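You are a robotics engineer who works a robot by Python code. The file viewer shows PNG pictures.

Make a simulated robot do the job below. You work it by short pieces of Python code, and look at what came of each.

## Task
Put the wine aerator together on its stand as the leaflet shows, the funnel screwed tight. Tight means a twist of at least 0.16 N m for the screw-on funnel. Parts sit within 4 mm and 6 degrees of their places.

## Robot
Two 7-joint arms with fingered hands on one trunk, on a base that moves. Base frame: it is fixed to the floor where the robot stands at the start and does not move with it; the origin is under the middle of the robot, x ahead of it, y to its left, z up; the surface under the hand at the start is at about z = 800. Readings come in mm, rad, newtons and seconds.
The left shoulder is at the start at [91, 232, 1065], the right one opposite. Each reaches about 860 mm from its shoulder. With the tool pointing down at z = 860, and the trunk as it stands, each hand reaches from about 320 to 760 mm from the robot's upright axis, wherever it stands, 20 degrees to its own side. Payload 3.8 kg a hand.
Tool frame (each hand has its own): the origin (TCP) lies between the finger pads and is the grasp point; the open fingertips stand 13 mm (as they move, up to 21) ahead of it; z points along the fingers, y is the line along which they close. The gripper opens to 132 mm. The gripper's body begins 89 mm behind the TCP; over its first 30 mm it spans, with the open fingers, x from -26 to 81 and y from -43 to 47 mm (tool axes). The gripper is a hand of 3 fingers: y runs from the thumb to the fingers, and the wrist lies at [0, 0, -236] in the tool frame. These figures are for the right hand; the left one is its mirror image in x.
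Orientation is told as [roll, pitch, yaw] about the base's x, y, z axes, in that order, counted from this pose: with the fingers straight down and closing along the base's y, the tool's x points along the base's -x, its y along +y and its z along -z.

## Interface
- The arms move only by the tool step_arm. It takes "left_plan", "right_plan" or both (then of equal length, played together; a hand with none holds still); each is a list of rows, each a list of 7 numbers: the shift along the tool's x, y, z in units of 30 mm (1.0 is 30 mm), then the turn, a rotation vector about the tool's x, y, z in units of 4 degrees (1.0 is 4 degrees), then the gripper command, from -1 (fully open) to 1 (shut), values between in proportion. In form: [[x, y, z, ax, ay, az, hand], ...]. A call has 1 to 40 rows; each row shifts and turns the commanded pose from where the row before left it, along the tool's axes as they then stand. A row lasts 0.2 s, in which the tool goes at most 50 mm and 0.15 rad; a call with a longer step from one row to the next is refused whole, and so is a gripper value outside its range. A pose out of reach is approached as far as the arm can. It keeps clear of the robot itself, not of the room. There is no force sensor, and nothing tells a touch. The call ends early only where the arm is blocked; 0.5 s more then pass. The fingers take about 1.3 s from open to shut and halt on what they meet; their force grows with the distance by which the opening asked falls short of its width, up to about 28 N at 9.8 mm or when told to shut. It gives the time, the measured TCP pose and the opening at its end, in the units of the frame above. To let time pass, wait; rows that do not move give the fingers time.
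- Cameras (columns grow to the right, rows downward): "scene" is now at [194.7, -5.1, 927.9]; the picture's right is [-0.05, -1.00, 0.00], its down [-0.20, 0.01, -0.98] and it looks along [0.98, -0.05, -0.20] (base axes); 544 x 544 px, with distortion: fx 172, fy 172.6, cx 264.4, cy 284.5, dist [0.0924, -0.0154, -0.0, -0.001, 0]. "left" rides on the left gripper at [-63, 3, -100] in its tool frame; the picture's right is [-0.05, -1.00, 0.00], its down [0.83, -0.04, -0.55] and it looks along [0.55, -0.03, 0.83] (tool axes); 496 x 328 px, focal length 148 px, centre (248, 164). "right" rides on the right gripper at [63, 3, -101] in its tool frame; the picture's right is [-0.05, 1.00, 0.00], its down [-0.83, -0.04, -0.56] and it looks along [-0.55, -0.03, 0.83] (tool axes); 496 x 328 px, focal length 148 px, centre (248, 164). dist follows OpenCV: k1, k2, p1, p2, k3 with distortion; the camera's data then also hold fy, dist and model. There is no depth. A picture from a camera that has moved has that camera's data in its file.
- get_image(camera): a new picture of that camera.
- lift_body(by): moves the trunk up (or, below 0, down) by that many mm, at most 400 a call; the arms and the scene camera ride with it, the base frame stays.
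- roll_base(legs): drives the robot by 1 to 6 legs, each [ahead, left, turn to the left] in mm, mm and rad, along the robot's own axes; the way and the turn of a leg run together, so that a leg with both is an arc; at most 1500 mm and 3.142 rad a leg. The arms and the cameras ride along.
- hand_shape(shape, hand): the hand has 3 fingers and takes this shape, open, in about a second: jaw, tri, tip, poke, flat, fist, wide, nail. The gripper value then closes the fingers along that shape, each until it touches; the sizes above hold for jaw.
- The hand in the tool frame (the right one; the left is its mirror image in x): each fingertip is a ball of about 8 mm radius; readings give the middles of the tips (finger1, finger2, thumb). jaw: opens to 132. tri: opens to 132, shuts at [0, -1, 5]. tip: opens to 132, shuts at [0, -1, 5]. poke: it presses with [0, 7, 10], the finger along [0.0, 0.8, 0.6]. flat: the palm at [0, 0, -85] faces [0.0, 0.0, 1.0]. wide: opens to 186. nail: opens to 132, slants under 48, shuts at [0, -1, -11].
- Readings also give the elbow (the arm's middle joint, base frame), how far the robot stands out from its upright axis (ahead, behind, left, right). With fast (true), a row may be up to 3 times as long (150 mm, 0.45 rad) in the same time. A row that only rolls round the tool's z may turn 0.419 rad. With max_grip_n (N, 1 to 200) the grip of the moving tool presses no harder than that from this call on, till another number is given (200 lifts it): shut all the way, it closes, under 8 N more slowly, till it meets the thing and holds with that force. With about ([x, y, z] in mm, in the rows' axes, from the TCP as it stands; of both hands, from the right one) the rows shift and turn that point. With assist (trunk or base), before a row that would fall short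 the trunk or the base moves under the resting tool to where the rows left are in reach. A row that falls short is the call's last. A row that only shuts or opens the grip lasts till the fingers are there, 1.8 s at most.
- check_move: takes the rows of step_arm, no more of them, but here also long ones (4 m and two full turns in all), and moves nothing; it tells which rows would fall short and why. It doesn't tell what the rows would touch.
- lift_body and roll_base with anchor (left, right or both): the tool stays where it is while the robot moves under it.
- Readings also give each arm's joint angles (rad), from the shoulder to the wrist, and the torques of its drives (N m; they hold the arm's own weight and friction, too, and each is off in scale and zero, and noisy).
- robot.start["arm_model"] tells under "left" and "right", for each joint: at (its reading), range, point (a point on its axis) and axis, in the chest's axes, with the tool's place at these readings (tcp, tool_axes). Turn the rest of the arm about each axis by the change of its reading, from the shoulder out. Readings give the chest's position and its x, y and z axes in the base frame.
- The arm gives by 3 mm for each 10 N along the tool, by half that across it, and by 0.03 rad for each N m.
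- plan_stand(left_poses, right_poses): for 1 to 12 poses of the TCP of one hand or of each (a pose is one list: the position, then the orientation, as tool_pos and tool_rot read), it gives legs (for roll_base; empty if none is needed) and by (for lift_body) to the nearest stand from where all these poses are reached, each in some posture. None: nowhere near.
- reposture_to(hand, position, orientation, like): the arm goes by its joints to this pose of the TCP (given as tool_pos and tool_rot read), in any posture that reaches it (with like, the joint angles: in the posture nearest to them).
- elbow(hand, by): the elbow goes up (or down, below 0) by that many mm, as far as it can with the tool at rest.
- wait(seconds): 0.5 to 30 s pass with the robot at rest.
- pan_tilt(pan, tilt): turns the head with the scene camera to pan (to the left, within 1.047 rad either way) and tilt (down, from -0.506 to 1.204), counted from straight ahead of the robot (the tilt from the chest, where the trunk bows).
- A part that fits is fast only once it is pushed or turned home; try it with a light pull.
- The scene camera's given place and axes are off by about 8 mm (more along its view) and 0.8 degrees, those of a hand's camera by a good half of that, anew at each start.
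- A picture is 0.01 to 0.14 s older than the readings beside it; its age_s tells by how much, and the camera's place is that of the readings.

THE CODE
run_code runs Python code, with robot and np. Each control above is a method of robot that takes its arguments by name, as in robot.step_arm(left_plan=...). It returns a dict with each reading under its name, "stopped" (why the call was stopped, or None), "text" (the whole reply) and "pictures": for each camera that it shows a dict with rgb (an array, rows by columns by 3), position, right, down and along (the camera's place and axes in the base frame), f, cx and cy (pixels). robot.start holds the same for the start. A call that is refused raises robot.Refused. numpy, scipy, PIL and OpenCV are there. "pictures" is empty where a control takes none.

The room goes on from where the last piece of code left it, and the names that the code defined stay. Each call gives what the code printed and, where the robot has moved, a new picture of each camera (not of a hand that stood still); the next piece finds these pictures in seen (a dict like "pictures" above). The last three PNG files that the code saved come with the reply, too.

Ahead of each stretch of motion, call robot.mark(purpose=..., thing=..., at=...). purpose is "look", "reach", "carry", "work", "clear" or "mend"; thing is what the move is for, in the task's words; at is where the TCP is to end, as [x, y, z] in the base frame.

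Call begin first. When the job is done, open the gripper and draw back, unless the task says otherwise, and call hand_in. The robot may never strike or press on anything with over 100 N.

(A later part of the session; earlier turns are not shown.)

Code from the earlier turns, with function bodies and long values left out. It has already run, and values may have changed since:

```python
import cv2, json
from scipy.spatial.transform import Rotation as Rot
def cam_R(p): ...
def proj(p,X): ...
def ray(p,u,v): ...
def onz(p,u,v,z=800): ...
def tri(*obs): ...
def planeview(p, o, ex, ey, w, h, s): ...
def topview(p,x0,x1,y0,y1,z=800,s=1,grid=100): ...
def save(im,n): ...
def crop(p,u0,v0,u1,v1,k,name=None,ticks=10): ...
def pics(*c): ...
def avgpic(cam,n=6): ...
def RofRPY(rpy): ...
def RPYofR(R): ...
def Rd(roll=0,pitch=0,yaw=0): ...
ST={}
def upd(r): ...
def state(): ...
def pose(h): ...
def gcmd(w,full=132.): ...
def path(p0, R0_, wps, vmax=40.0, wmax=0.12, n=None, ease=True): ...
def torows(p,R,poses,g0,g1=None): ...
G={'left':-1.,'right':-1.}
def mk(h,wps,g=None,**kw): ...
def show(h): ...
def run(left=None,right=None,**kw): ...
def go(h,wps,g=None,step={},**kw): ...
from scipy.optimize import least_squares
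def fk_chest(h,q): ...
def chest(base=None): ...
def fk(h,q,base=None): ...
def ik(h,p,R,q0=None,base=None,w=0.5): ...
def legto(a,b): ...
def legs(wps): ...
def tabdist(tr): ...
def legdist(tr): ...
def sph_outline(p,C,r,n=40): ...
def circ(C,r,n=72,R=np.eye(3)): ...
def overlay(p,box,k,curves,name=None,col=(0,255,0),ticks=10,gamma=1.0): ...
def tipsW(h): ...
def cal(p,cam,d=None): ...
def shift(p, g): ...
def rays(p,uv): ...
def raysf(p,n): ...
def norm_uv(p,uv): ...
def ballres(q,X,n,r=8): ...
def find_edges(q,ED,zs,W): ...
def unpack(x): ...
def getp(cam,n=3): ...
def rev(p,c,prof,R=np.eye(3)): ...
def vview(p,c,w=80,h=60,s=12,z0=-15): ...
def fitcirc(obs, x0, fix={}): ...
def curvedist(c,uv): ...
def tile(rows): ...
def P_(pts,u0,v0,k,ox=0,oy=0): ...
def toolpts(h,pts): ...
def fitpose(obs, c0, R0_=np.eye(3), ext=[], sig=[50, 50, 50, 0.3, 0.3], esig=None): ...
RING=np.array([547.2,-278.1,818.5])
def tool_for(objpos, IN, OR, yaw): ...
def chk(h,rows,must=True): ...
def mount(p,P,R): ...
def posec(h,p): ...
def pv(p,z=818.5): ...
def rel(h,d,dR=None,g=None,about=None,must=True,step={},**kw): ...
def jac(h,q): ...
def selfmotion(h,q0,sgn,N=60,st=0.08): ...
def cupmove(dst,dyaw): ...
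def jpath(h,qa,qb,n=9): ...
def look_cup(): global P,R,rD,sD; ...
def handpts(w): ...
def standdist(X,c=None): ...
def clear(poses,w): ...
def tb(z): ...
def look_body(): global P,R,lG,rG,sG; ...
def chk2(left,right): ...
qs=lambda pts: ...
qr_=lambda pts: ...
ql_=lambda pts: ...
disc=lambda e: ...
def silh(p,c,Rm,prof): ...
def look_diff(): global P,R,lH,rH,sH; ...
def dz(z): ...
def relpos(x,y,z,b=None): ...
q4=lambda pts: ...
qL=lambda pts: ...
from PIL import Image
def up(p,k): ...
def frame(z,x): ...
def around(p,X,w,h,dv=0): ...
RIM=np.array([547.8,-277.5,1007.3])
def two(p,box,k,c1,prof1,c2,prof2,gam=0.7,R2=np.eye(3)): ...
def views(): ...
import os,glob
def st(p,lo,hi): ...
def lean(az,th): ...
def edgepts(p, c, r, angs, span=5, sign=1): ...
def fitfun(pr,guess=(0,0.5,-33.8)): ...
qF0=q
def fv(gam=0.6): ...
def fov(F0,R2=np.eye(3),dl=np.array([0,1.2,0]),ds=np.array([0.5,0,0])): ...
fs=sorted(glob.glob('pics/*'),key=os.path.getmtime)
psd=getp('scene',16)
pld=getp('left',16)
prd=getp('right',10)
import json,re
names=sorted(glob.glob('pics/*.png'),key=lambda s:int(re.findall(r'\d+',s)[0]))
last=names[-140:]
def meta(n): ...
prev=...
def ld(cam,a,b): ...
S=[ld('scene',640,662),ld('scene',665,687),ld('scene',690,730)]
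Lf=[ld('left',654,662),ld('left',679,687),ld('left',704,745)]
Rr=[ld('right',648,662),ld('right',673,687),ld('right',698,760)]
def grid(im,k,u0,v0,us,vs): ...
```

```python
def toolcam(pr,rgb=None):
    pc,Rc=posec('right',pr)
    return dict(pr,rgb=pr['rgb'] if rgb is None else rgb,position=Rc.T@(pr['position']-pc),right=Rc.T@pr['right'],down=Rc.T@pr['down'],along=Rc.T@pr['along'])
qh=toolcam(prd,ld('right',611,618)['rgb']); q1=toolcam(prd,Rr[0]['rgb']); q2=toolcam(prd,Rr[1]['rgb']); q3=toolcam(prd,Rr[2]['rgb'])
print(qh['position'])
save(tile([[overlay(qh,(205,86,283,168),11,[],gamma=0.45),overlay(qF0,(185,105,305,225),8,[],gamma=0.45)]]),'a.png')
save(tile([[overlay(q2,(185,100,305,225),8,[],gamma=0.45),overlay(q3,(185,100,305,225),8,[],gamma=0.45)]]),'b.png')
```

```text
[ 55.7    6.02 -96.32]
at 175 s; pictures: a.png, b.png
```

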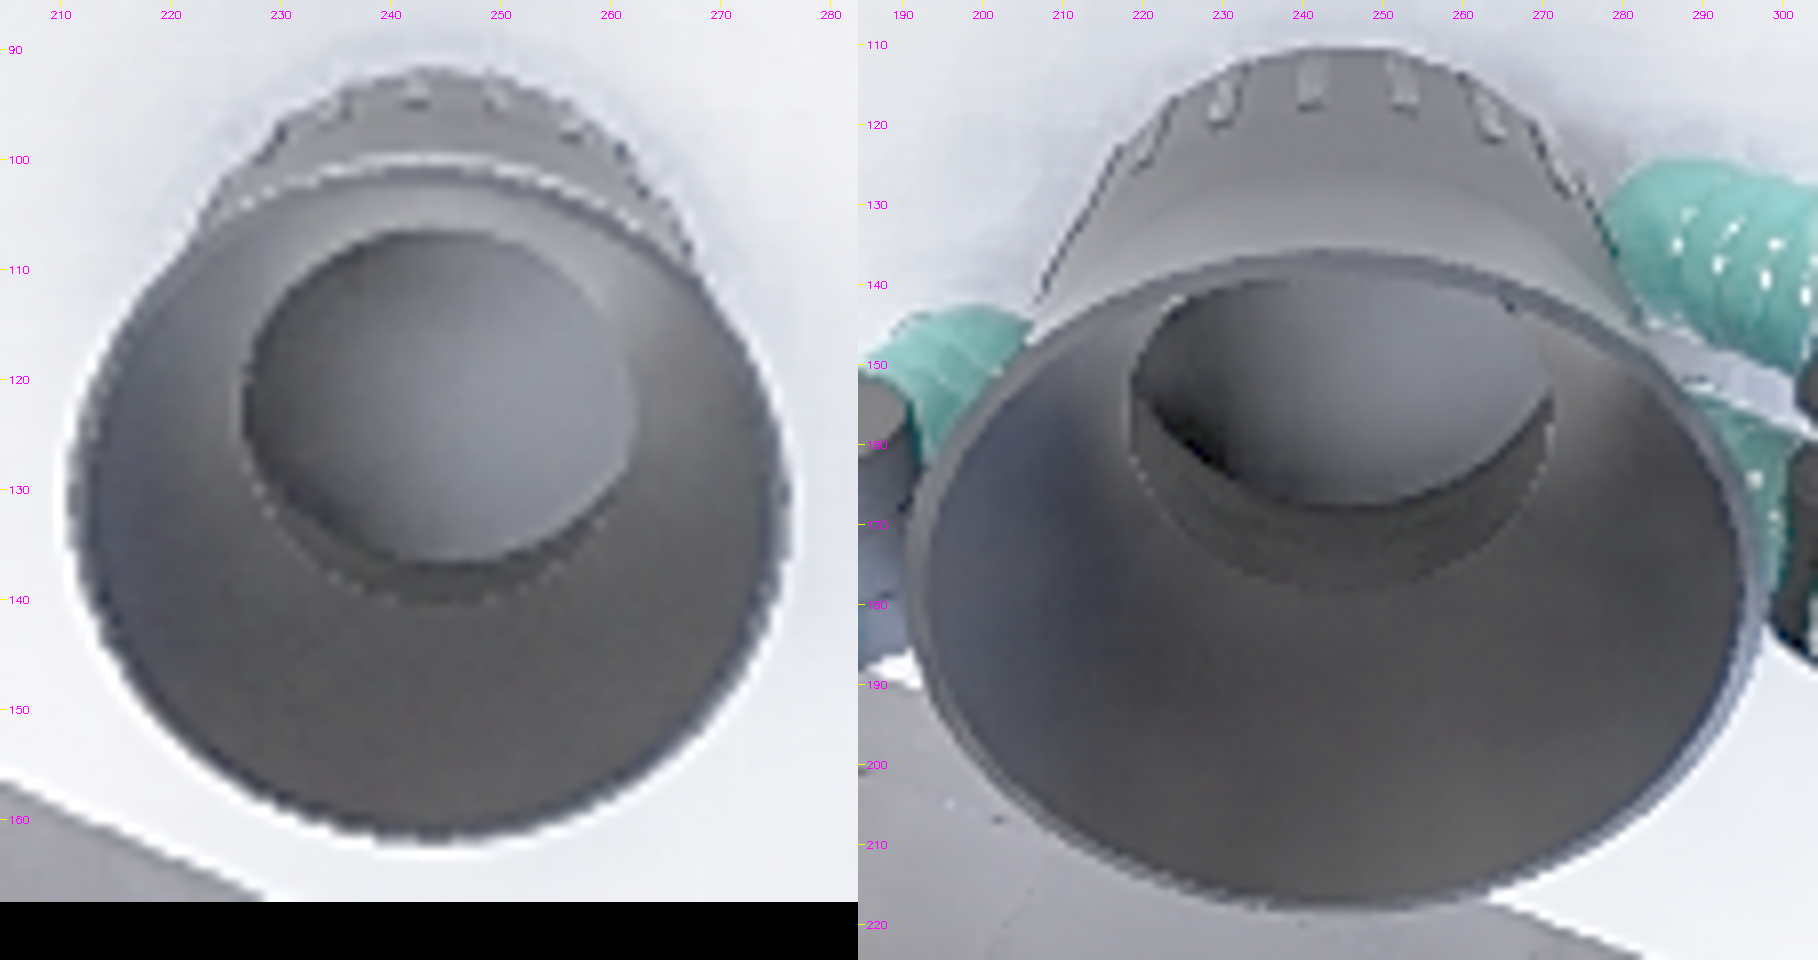

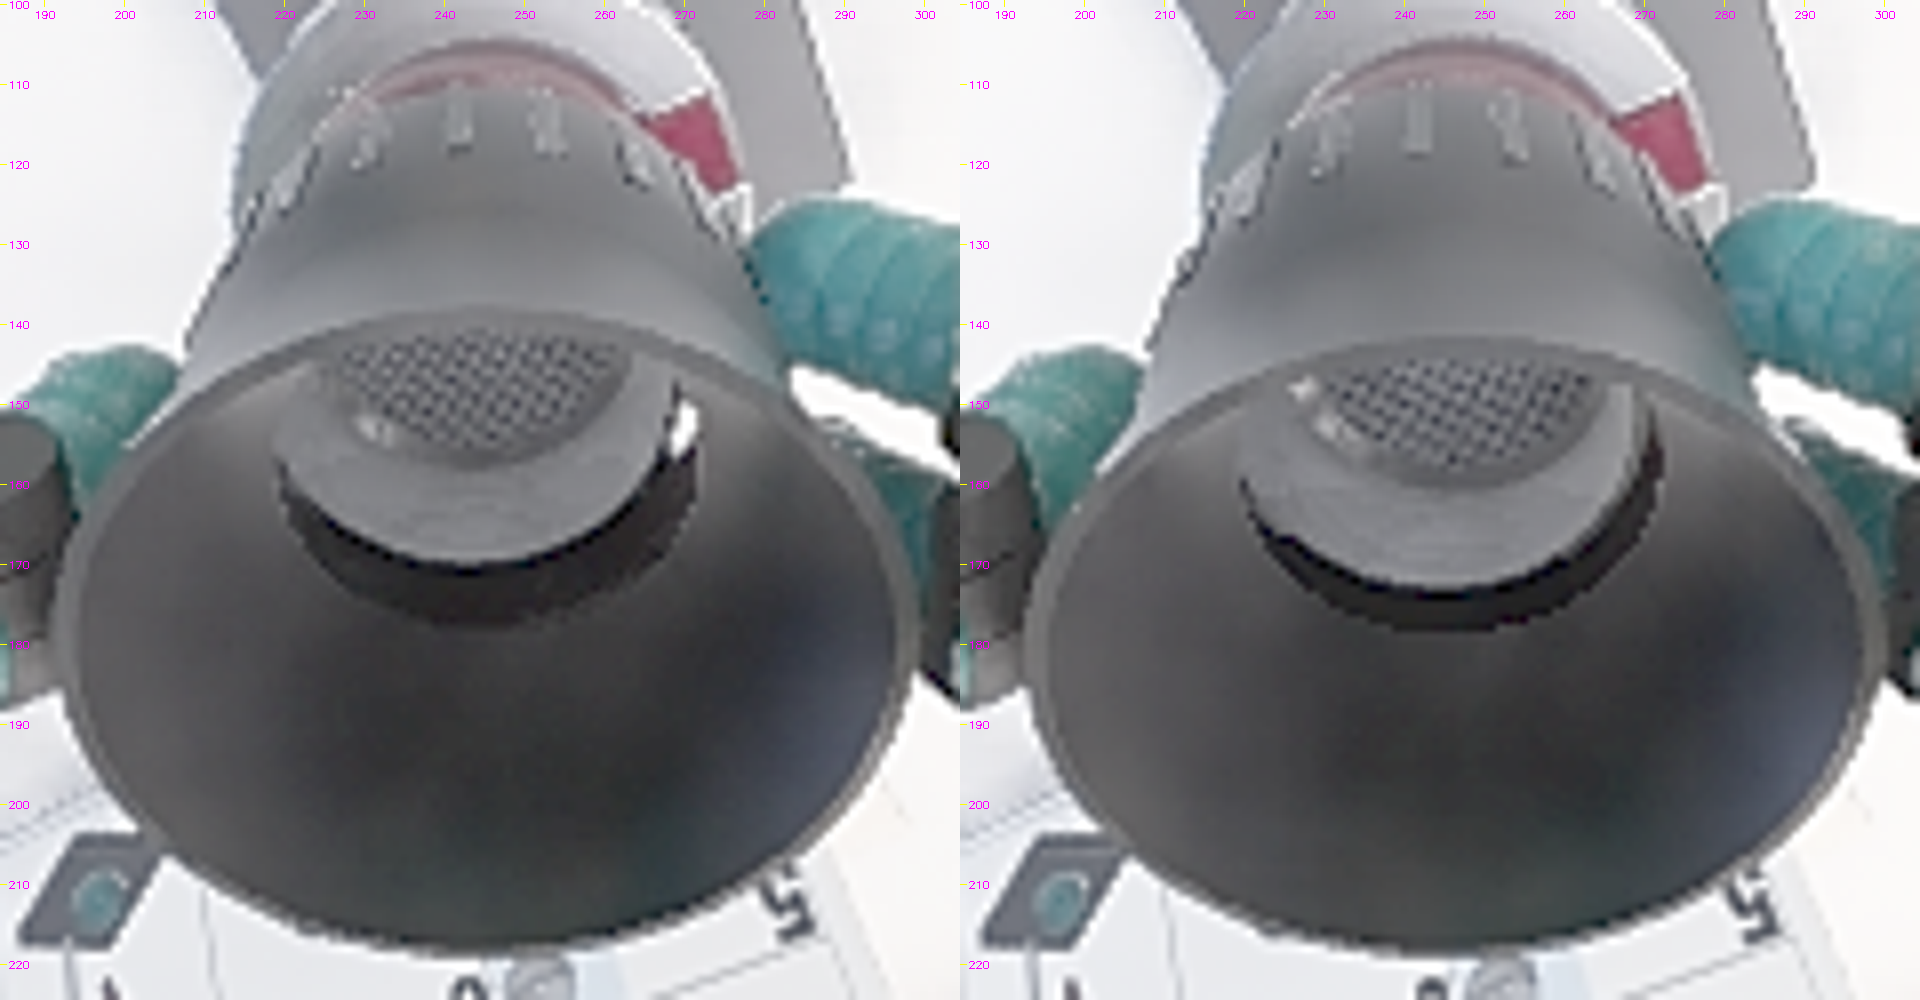

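```python
H=lambda pts:P_(pts,205,86,11); Gp=lambda pts:P_(pts,185,105,8,ox=858)
obsA=dict(top=H([(68,500),(100,370),(210,235),(430,163),(660,240),(755,370),(793,505),(755,660),(620,795),(440,843),(250,795),(110,660)]),
 hole=H([(243,400),(275,310),(350,245),(435,228),(530,250),(610,320),(638,410),(610,505),(530,580),(440,603),(350,580),(275,510)]),
 inb=H([(300,505),(370,548),(445,562),(530,545),(595,495)]),outb=H([(310,103),(380,76),(440,68),(540,87)]))
obsB=dict(top=Gp([(905,585),(940,450),(1100,305),(1335,248),(1570,305),(1725,450),(1765,590),(1700,750),(1560,870),(1335,913),(1110,865),(965,745)]),
 hole=Gp([(1130,405),(1145,345),(1185,298),(1145,475),(1220,555),(1340,590),(1465,555),(1538,480),(1555,405),(1535,335)]),
 inb=Gp([(1160,420),(1230,478),(1345,507),(1465,478),(1530,420)]),outb=Gp([(1250,62),(1340,47),(1440,63)]))
def res(x):
    a,b=x[0:3],np.r_[x[3:5],x[2]-x[5]]; rt,ht,rh,hh,ri,ro=x[6:12]; out=[]
    for o,c in((obsA,a),(obsB,b)):
        for k,(r_,h_) in dict(top=(rt,ht),hole=(rh,hh),inb=(ri,0),outb=(ro,0)).items():
            out.append(curvedist(proj(qh,circ(c-[0,0,h_],r_,181)),o[k])/0.4)
    out.append([(x[5]-63.5)/1.0,(ht-52.2)/1.0,(x[2]-82.7)/2])
    return np.concatenate(out)
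s=least_squares(res,[2,-1.2,82.7,-0.5,0.5,64,29.6,52.2,20,18,24.2,28]); print(s.x.round(1),np.abs(s.fun).max()*.4)
FG=s.x[6:12]
def fitfunnel(q,o):
    rt,ht,rh,hh,ri,ro=FG
    def f(x):
        Rm=Rot.from_rotvec([x[3],x[4],0]).as_matrix(); out=[]
        for k,(r_,h_) in dict(top=(rt,ht),hole=(rh,hh),outb=(ro,0)).items():
            if k in o: out.append(curvedist(proj(q,circ(x[:3]-Rm[:,2]*h_,r_,181,Rm)),o[k])/0.4)
        return np.concatenate(out)
    s=least_squares(f,[0,0,18.7,0,0],x_scale=[1,1,1,.02,.02]); Rm=Rot.from_rotvec([s.x[3],s.x[4],0]).as_matrix()
    print('bottom',s.x[:3].round(1),'up',(-Rm[:,2]).round(3),'res',(np.abs(s.fun).max()*.4).round(1)); return s.x[:3],Rm
A2=lambda pts:P_(pts,185,100,8); A3=lambda pts:P_(pts,185,100,8,ox=960)
o2=dict(top=A2([(52,640),(90,510),(260,355),(485,306),(720,360),(880,510),(918,650),(850,810),(700,918),(490,957),(270,912),(120,805)]),hole=A2([(275,455),(300,535),(380,605),(485,628),(600,598),(680,520),(700,450)]),outb=A2([(400,100),(490,86),(590,100)]))
o3=dict(top=A3([(1022,660),(1060,530),(1225,385),(1455,336),(1690,388),(1850,530),(1888,665),(1820,815),(1670,920),(1455,957),(1235,912),(1088,810)]),hole=A3([(1240,480),(1268,548),(1345,610),(1450,632),(1565,602),(1642,525),(1664,455)]),outb=A3([(1360,100),(1450,85),(1550,100)]))
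fitfunnel(qh,obsB); c2,R2=fitfunnel(q2,o2); c3,R3=fitfunnel(q3,o3)
sv2=A2([(283,470),(330,520),(400,553),(475,563),(560,548),(630,500),(668,440),(676,390)])
sv3=A3([(1250,492),(1300,545),(1370,580),(1445,591),(1530,574),(1600,525),(1640,460),(1645,400)])
for sv in(sv2,sv3):
    for z in(8,7,6): print(z,fitcirc([(q2,sv)],[0,0,z,20.5],fix={2:z}))
```

```text
[ 1.9 -1.2 82.3 -1.3  0.6 65.  30.  50.6 19.1 21.1 23.7 28.8] 0.8430586640441544
bottom [-1.5  0.4 17.4] up [ 0.01  0.01 -1.  ] res 0.8
bottom [-0.9  0.6 16.7] up [-0.02  0.01 -1.  ] res 0.8
bottom [-0.6  1.  16.4] up [-0.05  0.02 -1.  ] res 0.6
8 (array([ 0.2, -1.5,  8. , 21. ]), array([-0.1, -0.1,  0.2,  0.2, -0.1, -0.1, -0.1,  0.2]))
7 (array([ 0.8, -1.4,  7. , 20.8]), array([-0.1, -0.1,  0.2,  0.2, -0.1, -0.1, -0.1,  0.2]))
6 (array([ 1.3, -1.3,  6. , 20.6]), array([-0.1, -0.1,  0.2,  0.2, -0.1, -0.1, -0.1,  0.2]))
8 (array([-3.3, -0.6,  8. , 21.1]), array([-0.1,  0.1,  0.1,  0. , -0.1, -0. , -0.2,  0.1]))
7 (array([-2.8, -0.6,  7. , 20.9]), array([-0.1,  0.1,  0.1,  0. , -0.1, -0. , -0.2,  0.1]))
6 (array([-2.2, -0.5,  6. , 20.7]), array([-0.1,  0.1,  0.1,  0. , -0.1, -0. , -0.2,  0.1]))
at 175 s; pictures: none, as the robot has not moved
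```

```python
save(tile([[overlay(q1,(208,78,288,135),12,[],gamma=0.9)],[overlay(q3,(208,78,288,135),12,[],gamma=0.9)]]),'a.png')
print(RING, RIM)
```

```text
[ 547.2 -278.1  818.5] [ 547.8 -277.5 1007.3]
at 175 s; pictures: a.png
```

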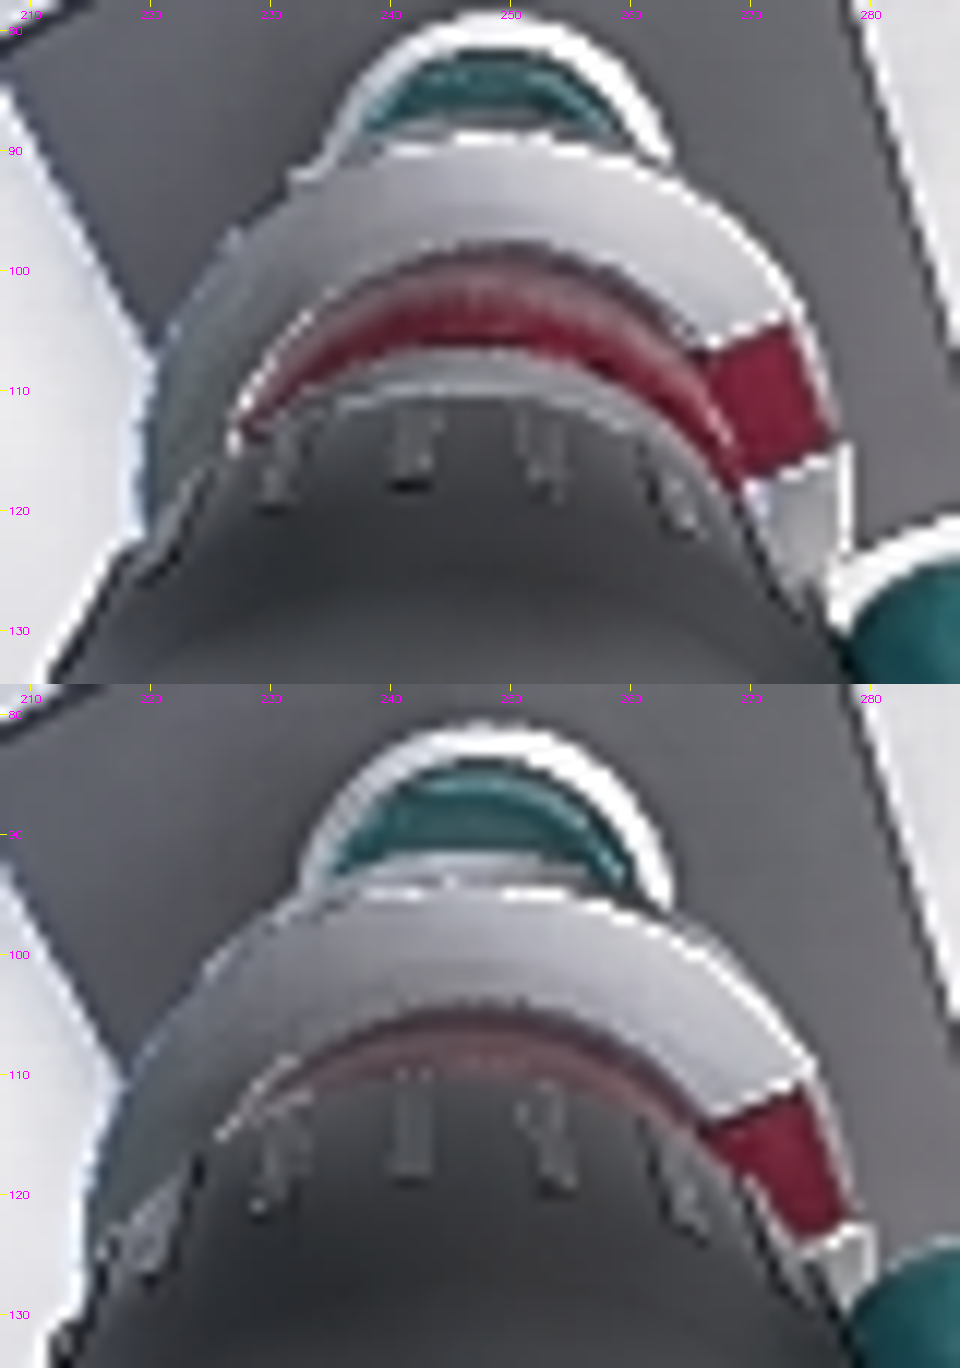

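```python
B1=lambda pts:P_(pts,208,78,12); B3=lambda pts:P_(pts,208,78,12,oy=684)
ring1=B1([(138,480),(158,360),(235,240),(360,157),(490,132),(640,162),(782,288),(848,450),(853,520)])
ring3=B3([(85,1220),(110,1110),(205,975),(330,908),(470,886),(620,903),(740,983),(817,1068),(873,1235)])
fl1=B1([(330,392),(400,360),(480,347),(570,362),(650,410)])
sv1=P_([(140,475),(180,530),(240,563),(300,572),(360,560),(415,525),(443,490)],205,76,7)
for z in(66,67,68): 
    print('ring1',fitcirc([(q1,ring1)],[0,0,z,33.5],fix={2:z}))
    print('  flange',fitcirc([(q1,fl1)],[0,0,z-29.3,23.3],fix={2:z-29.3,3:23.3}),'sieve top',fitcirc([(q1,sv1)],[0,0,z-40.8,20.7],fix={2:z-40.8,3:20.7}))
for z in(47,48,49): print('ring3',fitcirc([(q3,ring3)],[0,0,z,33.5],fix={2:z}))
p,R=pose('right'); print(R.round(2))
# side views: funnel model with the fitted tilt
up=R@(-R3[:,2]); print(up)
Rf=Rot.align_vectors([up],[[0,0,1]])[0].as_matrix()
FP=[(28.3,0),(29.8,51)]
ps,pl=psd,pld
fov(np.array([547.3,-277.3,1009.3]),R2=Rf)
```

```text
ring1 (array([ 3.1,  3.4, 66. , 32.8]), array([ 0.2, -0.1, -0.1, -0.1, -0. , -0.1,  0.5,  0. , -0.3]))
  flange (array([ 2.2,  2.1, 36.7, 23.3]), array([ 0.3, -0. , -0.3, -0.3,  0.4])) sieve top (array([ 2.3,  1.6, 25.2, 20.7]), array([-0.2, -0.1,  0.1,  0.1,  0.1, -0. , -0.2]))
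ring1 (array([ 2.7,  3.3, 67. , 33. ]), array([ 0.2, -0.1, -0.1, -0.1, -0. , -0.1,  0.5,  0. , -0.3]))
  flange (array([ 2. ,  2.1, 37.7, 23.3]), array([ 0.3, -0. , -0.3, -0.3,  0.4])) sieve top (array([ 1.7,  1.5, 26.2, 20.7]), array([-0.3, -0.1,  0.1,  0.2,  0.1, -0.1, -0.3]))
ring1 (array([ 2.4,  3.3, 68. , 33.2]), array([ 0.2, -0.1, -0.1, -0.1, -0. , -0.1,  0.5,  0. , -0.3]))
  flange (array([ 1.7,  2.1, 38.7, 23.3]), array([ 0.3, -0. , -0.3, -0.2,  0.4])) sieve top (array([ 1. ,  1.4, 27.2, 20.7]), array([-0.4, -0.1,  0.2,  0.2,  0.1, -0.1, -0.4]))
ring3 (array([ 0.8,  1.8, 47. , 33.2]), array([ 0.3, -0.1, -0.5,  0.1,  0.4, -0.3,  0.3, -0.1, -0.1]))
ring3 (array([ 0.5,  1.8, 48. , 33.4]), array([ 0.3, -0.1, -0.5,  0.1,  0.4, -0.3,  0.3, -0.1, -0.1]))
ring3 (array([ 0.1,  1.8, 49. , 33.6]), array([ 0.3, -0.1, -0.5,  0.1,  0.4, -0.3,  0.3, -0.1, -0.1]))
[[-0.58 -0.82  0.  ]
 [-0.82  0.58 -0.  ]
 [ 0.   -0.   -1.  ]]
[0.01 0.05 1.  ]
at 175 s; pictures: a.png
```

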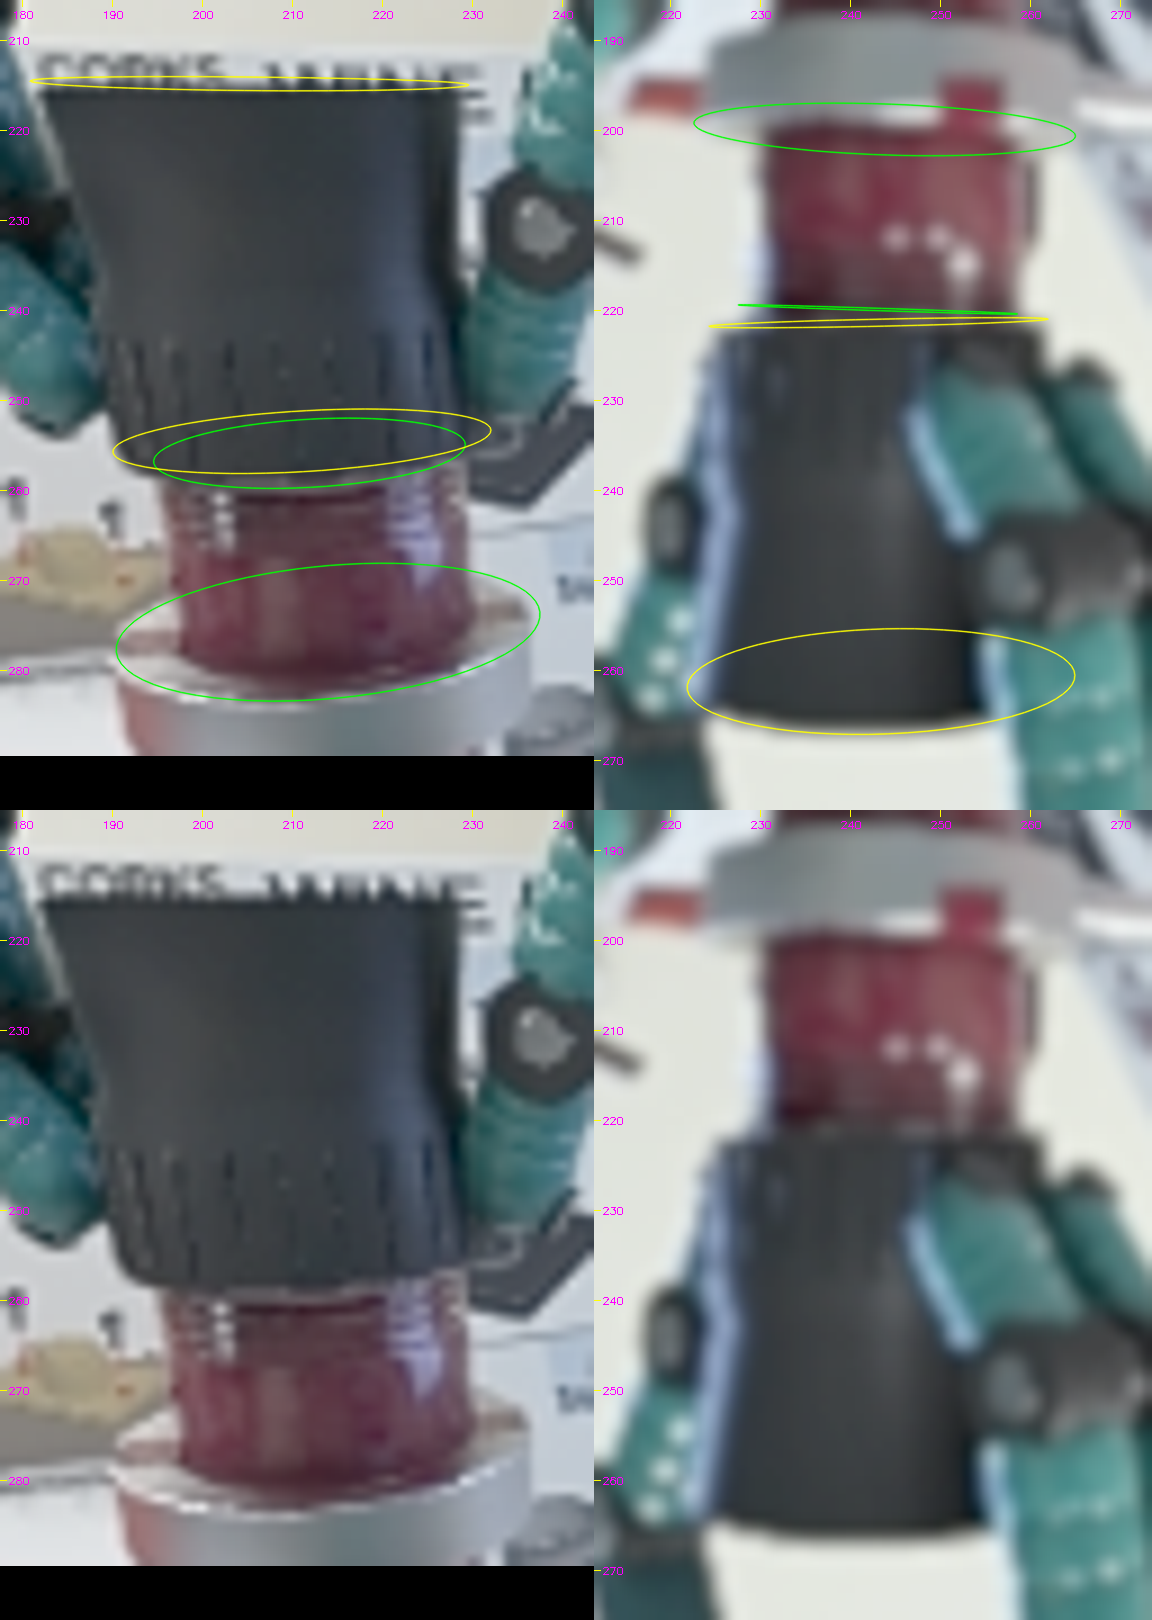

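```python
p,R=pose('right'); fb=p+R@c3
dR=Rot.from_rotvec(0.95*Rot.align_vectors([[0,0,1]],[up])[0].as_rotvec()).as_matrix()
def about(p,R,a,dR,d): return (a+dR@(p-a)+np.array(d,float), dR@R)
half=Rot.from_rotvec(0.4*Rot.from_matrix(dR).as_rotvec()).as_matrix()
poses=[about(p,R,fb,np.eye(3),[0,0,1.5]),about(p,R,fb,half,[0.1,-0.1,2.8]),about(p,R,fb,dR,[0.2,-0.2,3.5])]
rows=torows(p,R,poses,G['right']); chk('right',rows)
robot.mark(purpose='mend',thing='funnel',at=[float(v) for v in poses[-1][0]])
r=run(right=rows)
ps=getp('scene',12); pr=getp('right',8); pl=getp('left',12)
fov(np.array([547.8,-277.5,1012.8]))
q4=toolcam(pr); save(overlay(q4,(185,80,305,225),8,[],gamma=0.5),'b.png')
```

```text
every row is in reach
right [547.8, -279.0, 1029.1] [ 0.9 -2.4 55.1] w 50.7 tips [[11.8, 32.9, 5.2], [-12.4, 33.8, 5.0], [0.6, -32.9, 5.2]] 
 q [1.62, 0.972, -1.155, 1.902, -1.468, 1.653, -2.779] tq [15.5, 5.3, 6.77, -0.76, -0.09, -0.16, 0.04] elbow [826.6, -386.5, 1238.2]
stopped None [] t 175.8
at 176 s; pictures: scene, a.png, b.png
```

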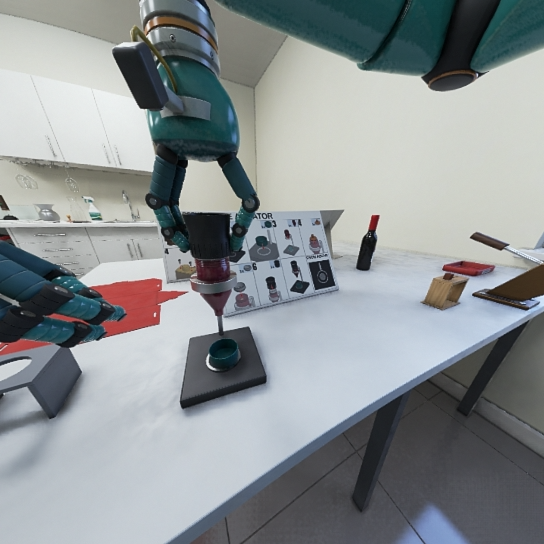

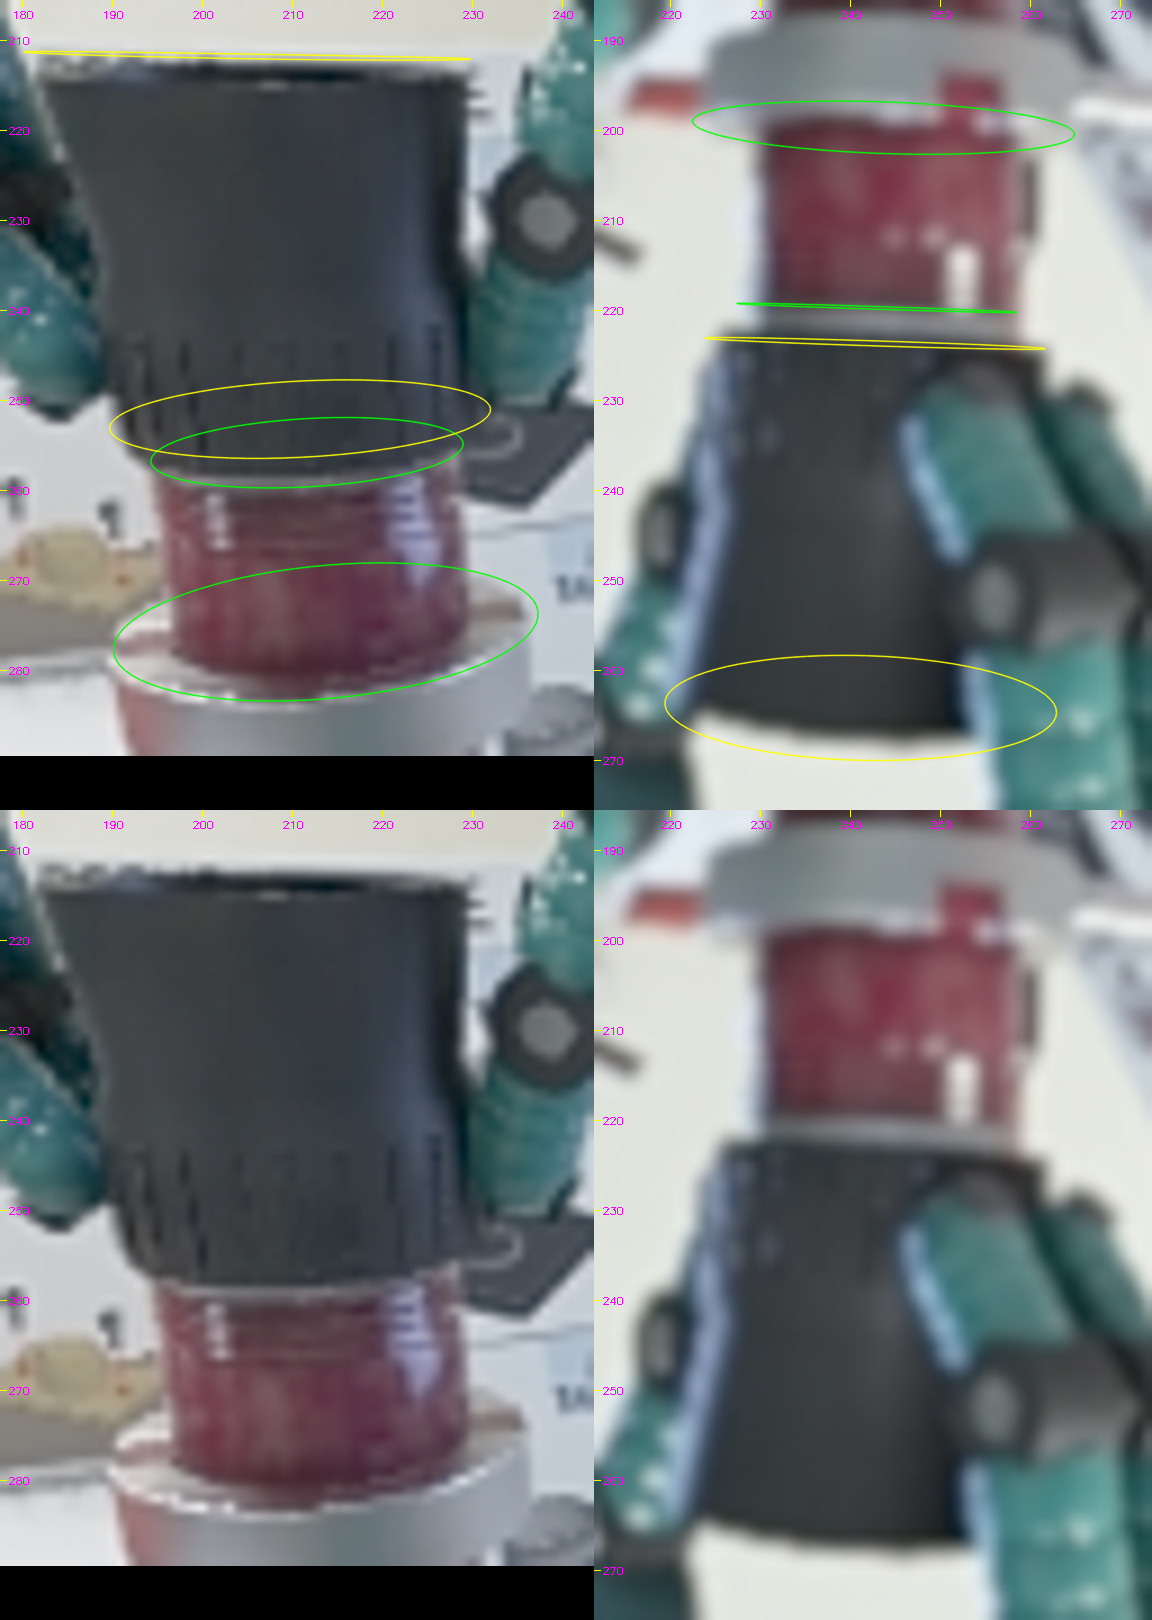

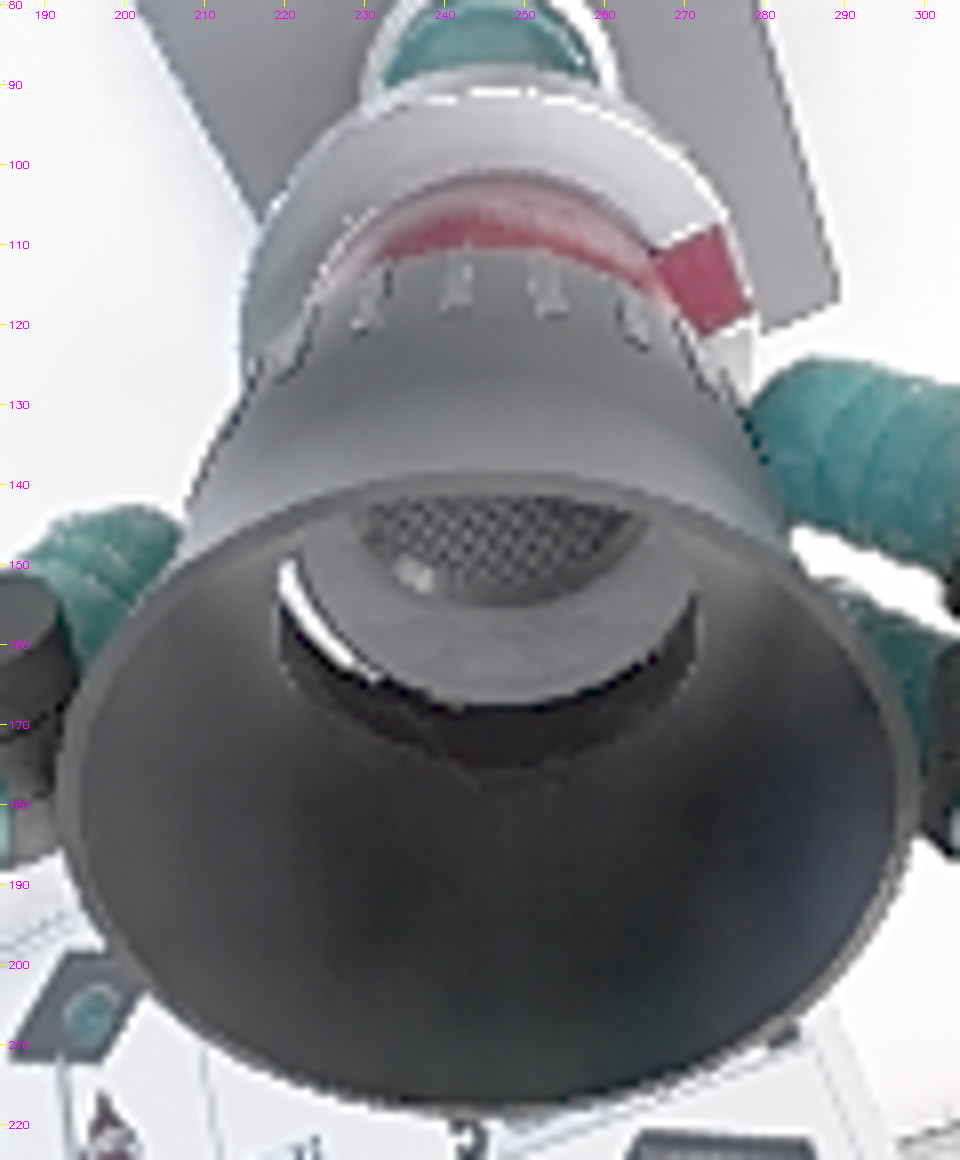

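```python
A4=lambda pts:P_(pts,185,80,8)
o4=dict(top=A4([(57,800),(95,672),(262,520),(490,470),(722,522),(882,672),(921,810),(853,970),(702,1078),(490,1117),(272,1072),(123,965)]),hole=A4([(277,600),(288,680),(380,762),(485,790),(600,760),(680,685),(700,605)]),outb=A4([(400,258),(480,246),(590,258)]))
c4,R4=fitfunnel(q4,o4)
sv4=A4([(298,560),(330,628),(400,682),(500,705),(590,692),(660,648),(695,590)])
ring4=A4([(240,350),(256,240),(320,150),(400,102),(490,90),(600,108),(700,178),(745,270),(757,340)])
p,R=pose('right'); pc,Rc=posec('right',pr); print(p,pc)
def toW(q,pc,Rc): return dict(q,position=pc+Rc@q['position'],right=Rc@q['right'],down=Rc@q['down'],along=Rc@q['along'])
pc0=np.array([547.8,-279,1029.5]); w4=toW(q4,pc0,Rc)
print('funnel',(pc0+Rc@c4).round(1),'up',(Rc@-R4[:,2]).round(4))
for dz in(-1,0,1):
    print(dz,'sieve',fitcirc([(w4,sv4)],[547,-278,1018.8+dz,20.7],fix={2:1018.8+dz})[0],fitcirc([(w4,sv4)],[547,-278,1018.8+dz,20.7],fix={2:1018.8+dz,3:20.7})[0],'ring',fitcirc([(w4,ring4)],[547,-278,978+dz,33.5],fix={2:978+dz})[0])
up=Rc@-R4[:,2]; Rf=Rot.align_vectors([up],[[0,0,1]])[0].as_matrix()
FP=[(27.7,0),(29.8,51)]
bs=(178,206,244,290); bl=(212,186,274,276); F0=np.array([549,-278.5,1011.8]); dl=np.array([0,1.8,0])
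a=two(ps,bs,14,RIM,[(23.5,0),(33.5,-29.3)],F0,FP,gam=0.6,R2=Rf)
b=two(pl,bl,13,RIM+dl,[(23.5,0),(33.5,-29.3)],F0+dl,FP,gam=0.7,R2=Rf)
save(tile([[a,b]]),'a.png')
save(tile([[overlay(ps,(186,244,238,272),18,[],gamma=0.6),overlay(pl,(218,208,268,236),18,[],gamma=0.7)]]),'b.png')
```

```text
bottom [-0.8  0.7 16.7] up [-0.02  0.02 -1.  ] res 0.8
[ 547.8 -279.  1029.1] [ 549.95 -279.79 1029.04]
funnel [ 547.9 -277.2 1012.9] up [-0.01 -0.02  1.  ]
-1 sieve [ 546.5 -276.6 1017.8   21.3] [ 547.  -276.1 1017.8   20.7] ring [ 545.3 -278.6  977.    33.1]
0 sieve [ 546.1 -277.1 1018.8   21. ] [ 546.5 -276.7 1018.8   20.7] ring [ 545.1 -278.9  978.    32.9]
1 sieve [ 545.8 -277.6 1019.8   20.8] [ 545.9 -277.4 1019.8   20.7] ring [ 544.9 -279.2  979.    32.7]
at 176 s; pictures: a.png, b.png
```

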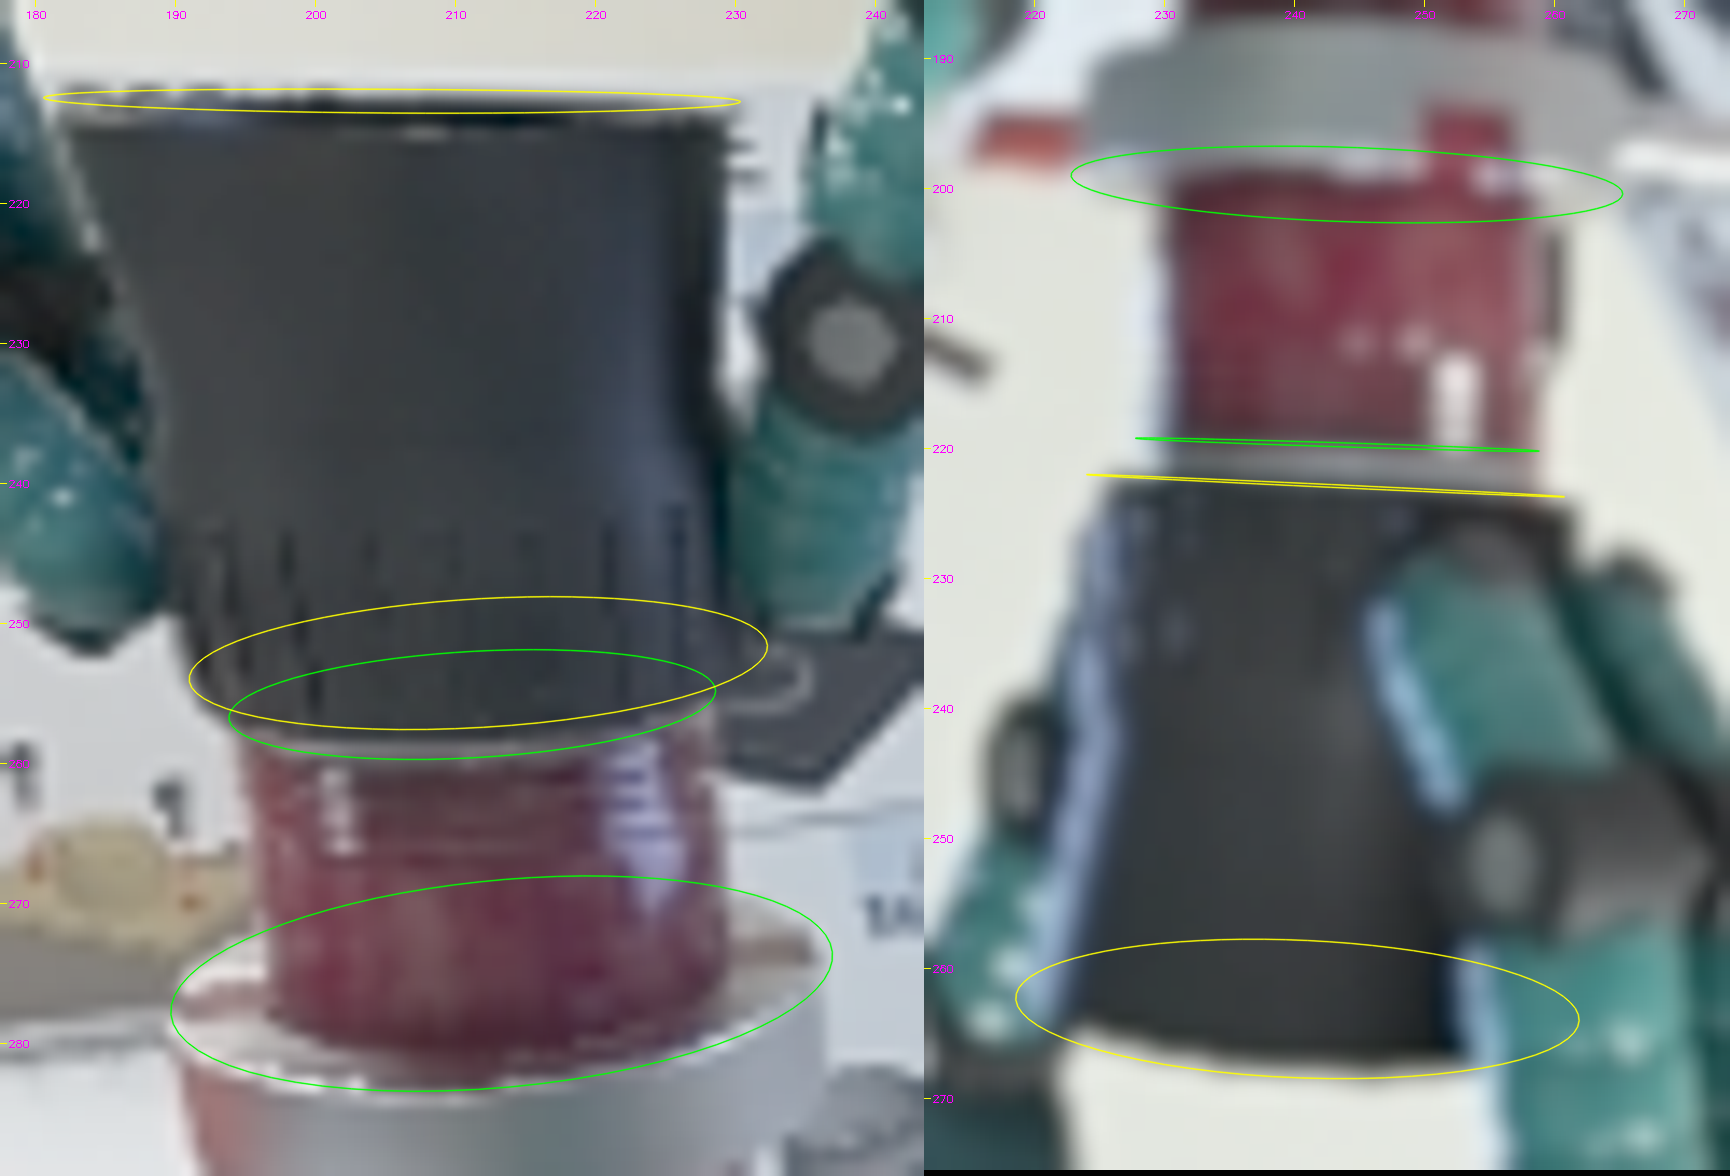

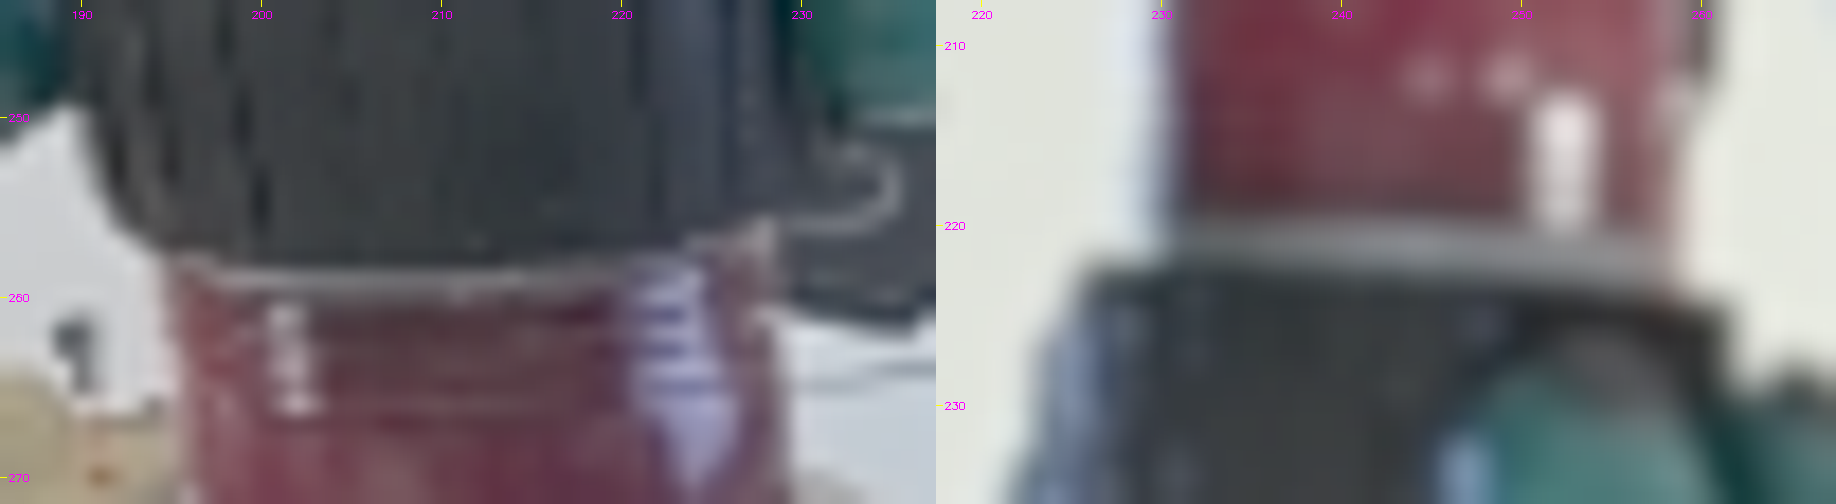

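```python
p,R=pose('right'); fb=p+R@c4
upw=np.array([0.002,-0.030,1]); upw/=np.linalg.norm(upw)
dR=Rot.align_vectors([[0,0,1]],[upw])[0].as_matrix(); half=Rot.from_rotvec(0.7*Rot.from_matrix(dR).as_rotvec()).as_matrix()
poses=[about(p,R,fb,half,[-0.9,0.1,-0.8]),about(p,R,fb,dR,[-1.1,0.1,-2.2])]
rows=torows(p,R,poses,G['right']); chk('right',rows)
robot.mark(purpose='carry',thing='funnel',at=[547.,-278.,1022.])
r=run(right=rows)
ps=getp('scene',12); pr=getp('right',8); pl=getp('left',12)
def look(F0=np.array([547.8,-277.5,1010.])):
    global q5
    q5=toolcam(pr); dl=np.array([0,1.8,0])
    a=two(ps,(178,206,244,290),10,RIM,[(23.5,0),(33.5,-29.3)],F0,FP,gam=0.6)
    b=two(pl,(212,186,274,276),9,RIM+dl,[(23.5,0),(33.5,-29.3)],F0+dl,FP,gam=0.7)
    save(tile([[a,b],[overlay(ps,(186,244,238,272),13,[],gamma=0.6),overlay(pl,(218,208,268,236),13,[],gamma=0.7)]]),'a.png')
    save(overlay(q5,(185,80,305,225),8,[],gamma=0.5),'b.png')
look()
```

```text
every row is in reach
right [547.5, -279.2, 1027.2] [ 0.1 -1.2 55.1] w 50.7 tips [[11.8, 32.9, 5.2], [-12.4, 33.8, 5.0], [0.6, -32.9, 5.2]] 
 q [1.618, 0.96, -1.157, 1.878, -1.45, 1.658, -2.789] tq [14.77, 4.57, 6.92, -0.72, -0.07, -0.01, 0.0] elbow [822.5, -385.9, 1236.5]
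stopped None [] t 176.7
at 177 s; pictures: scene, a.png, b.png
```

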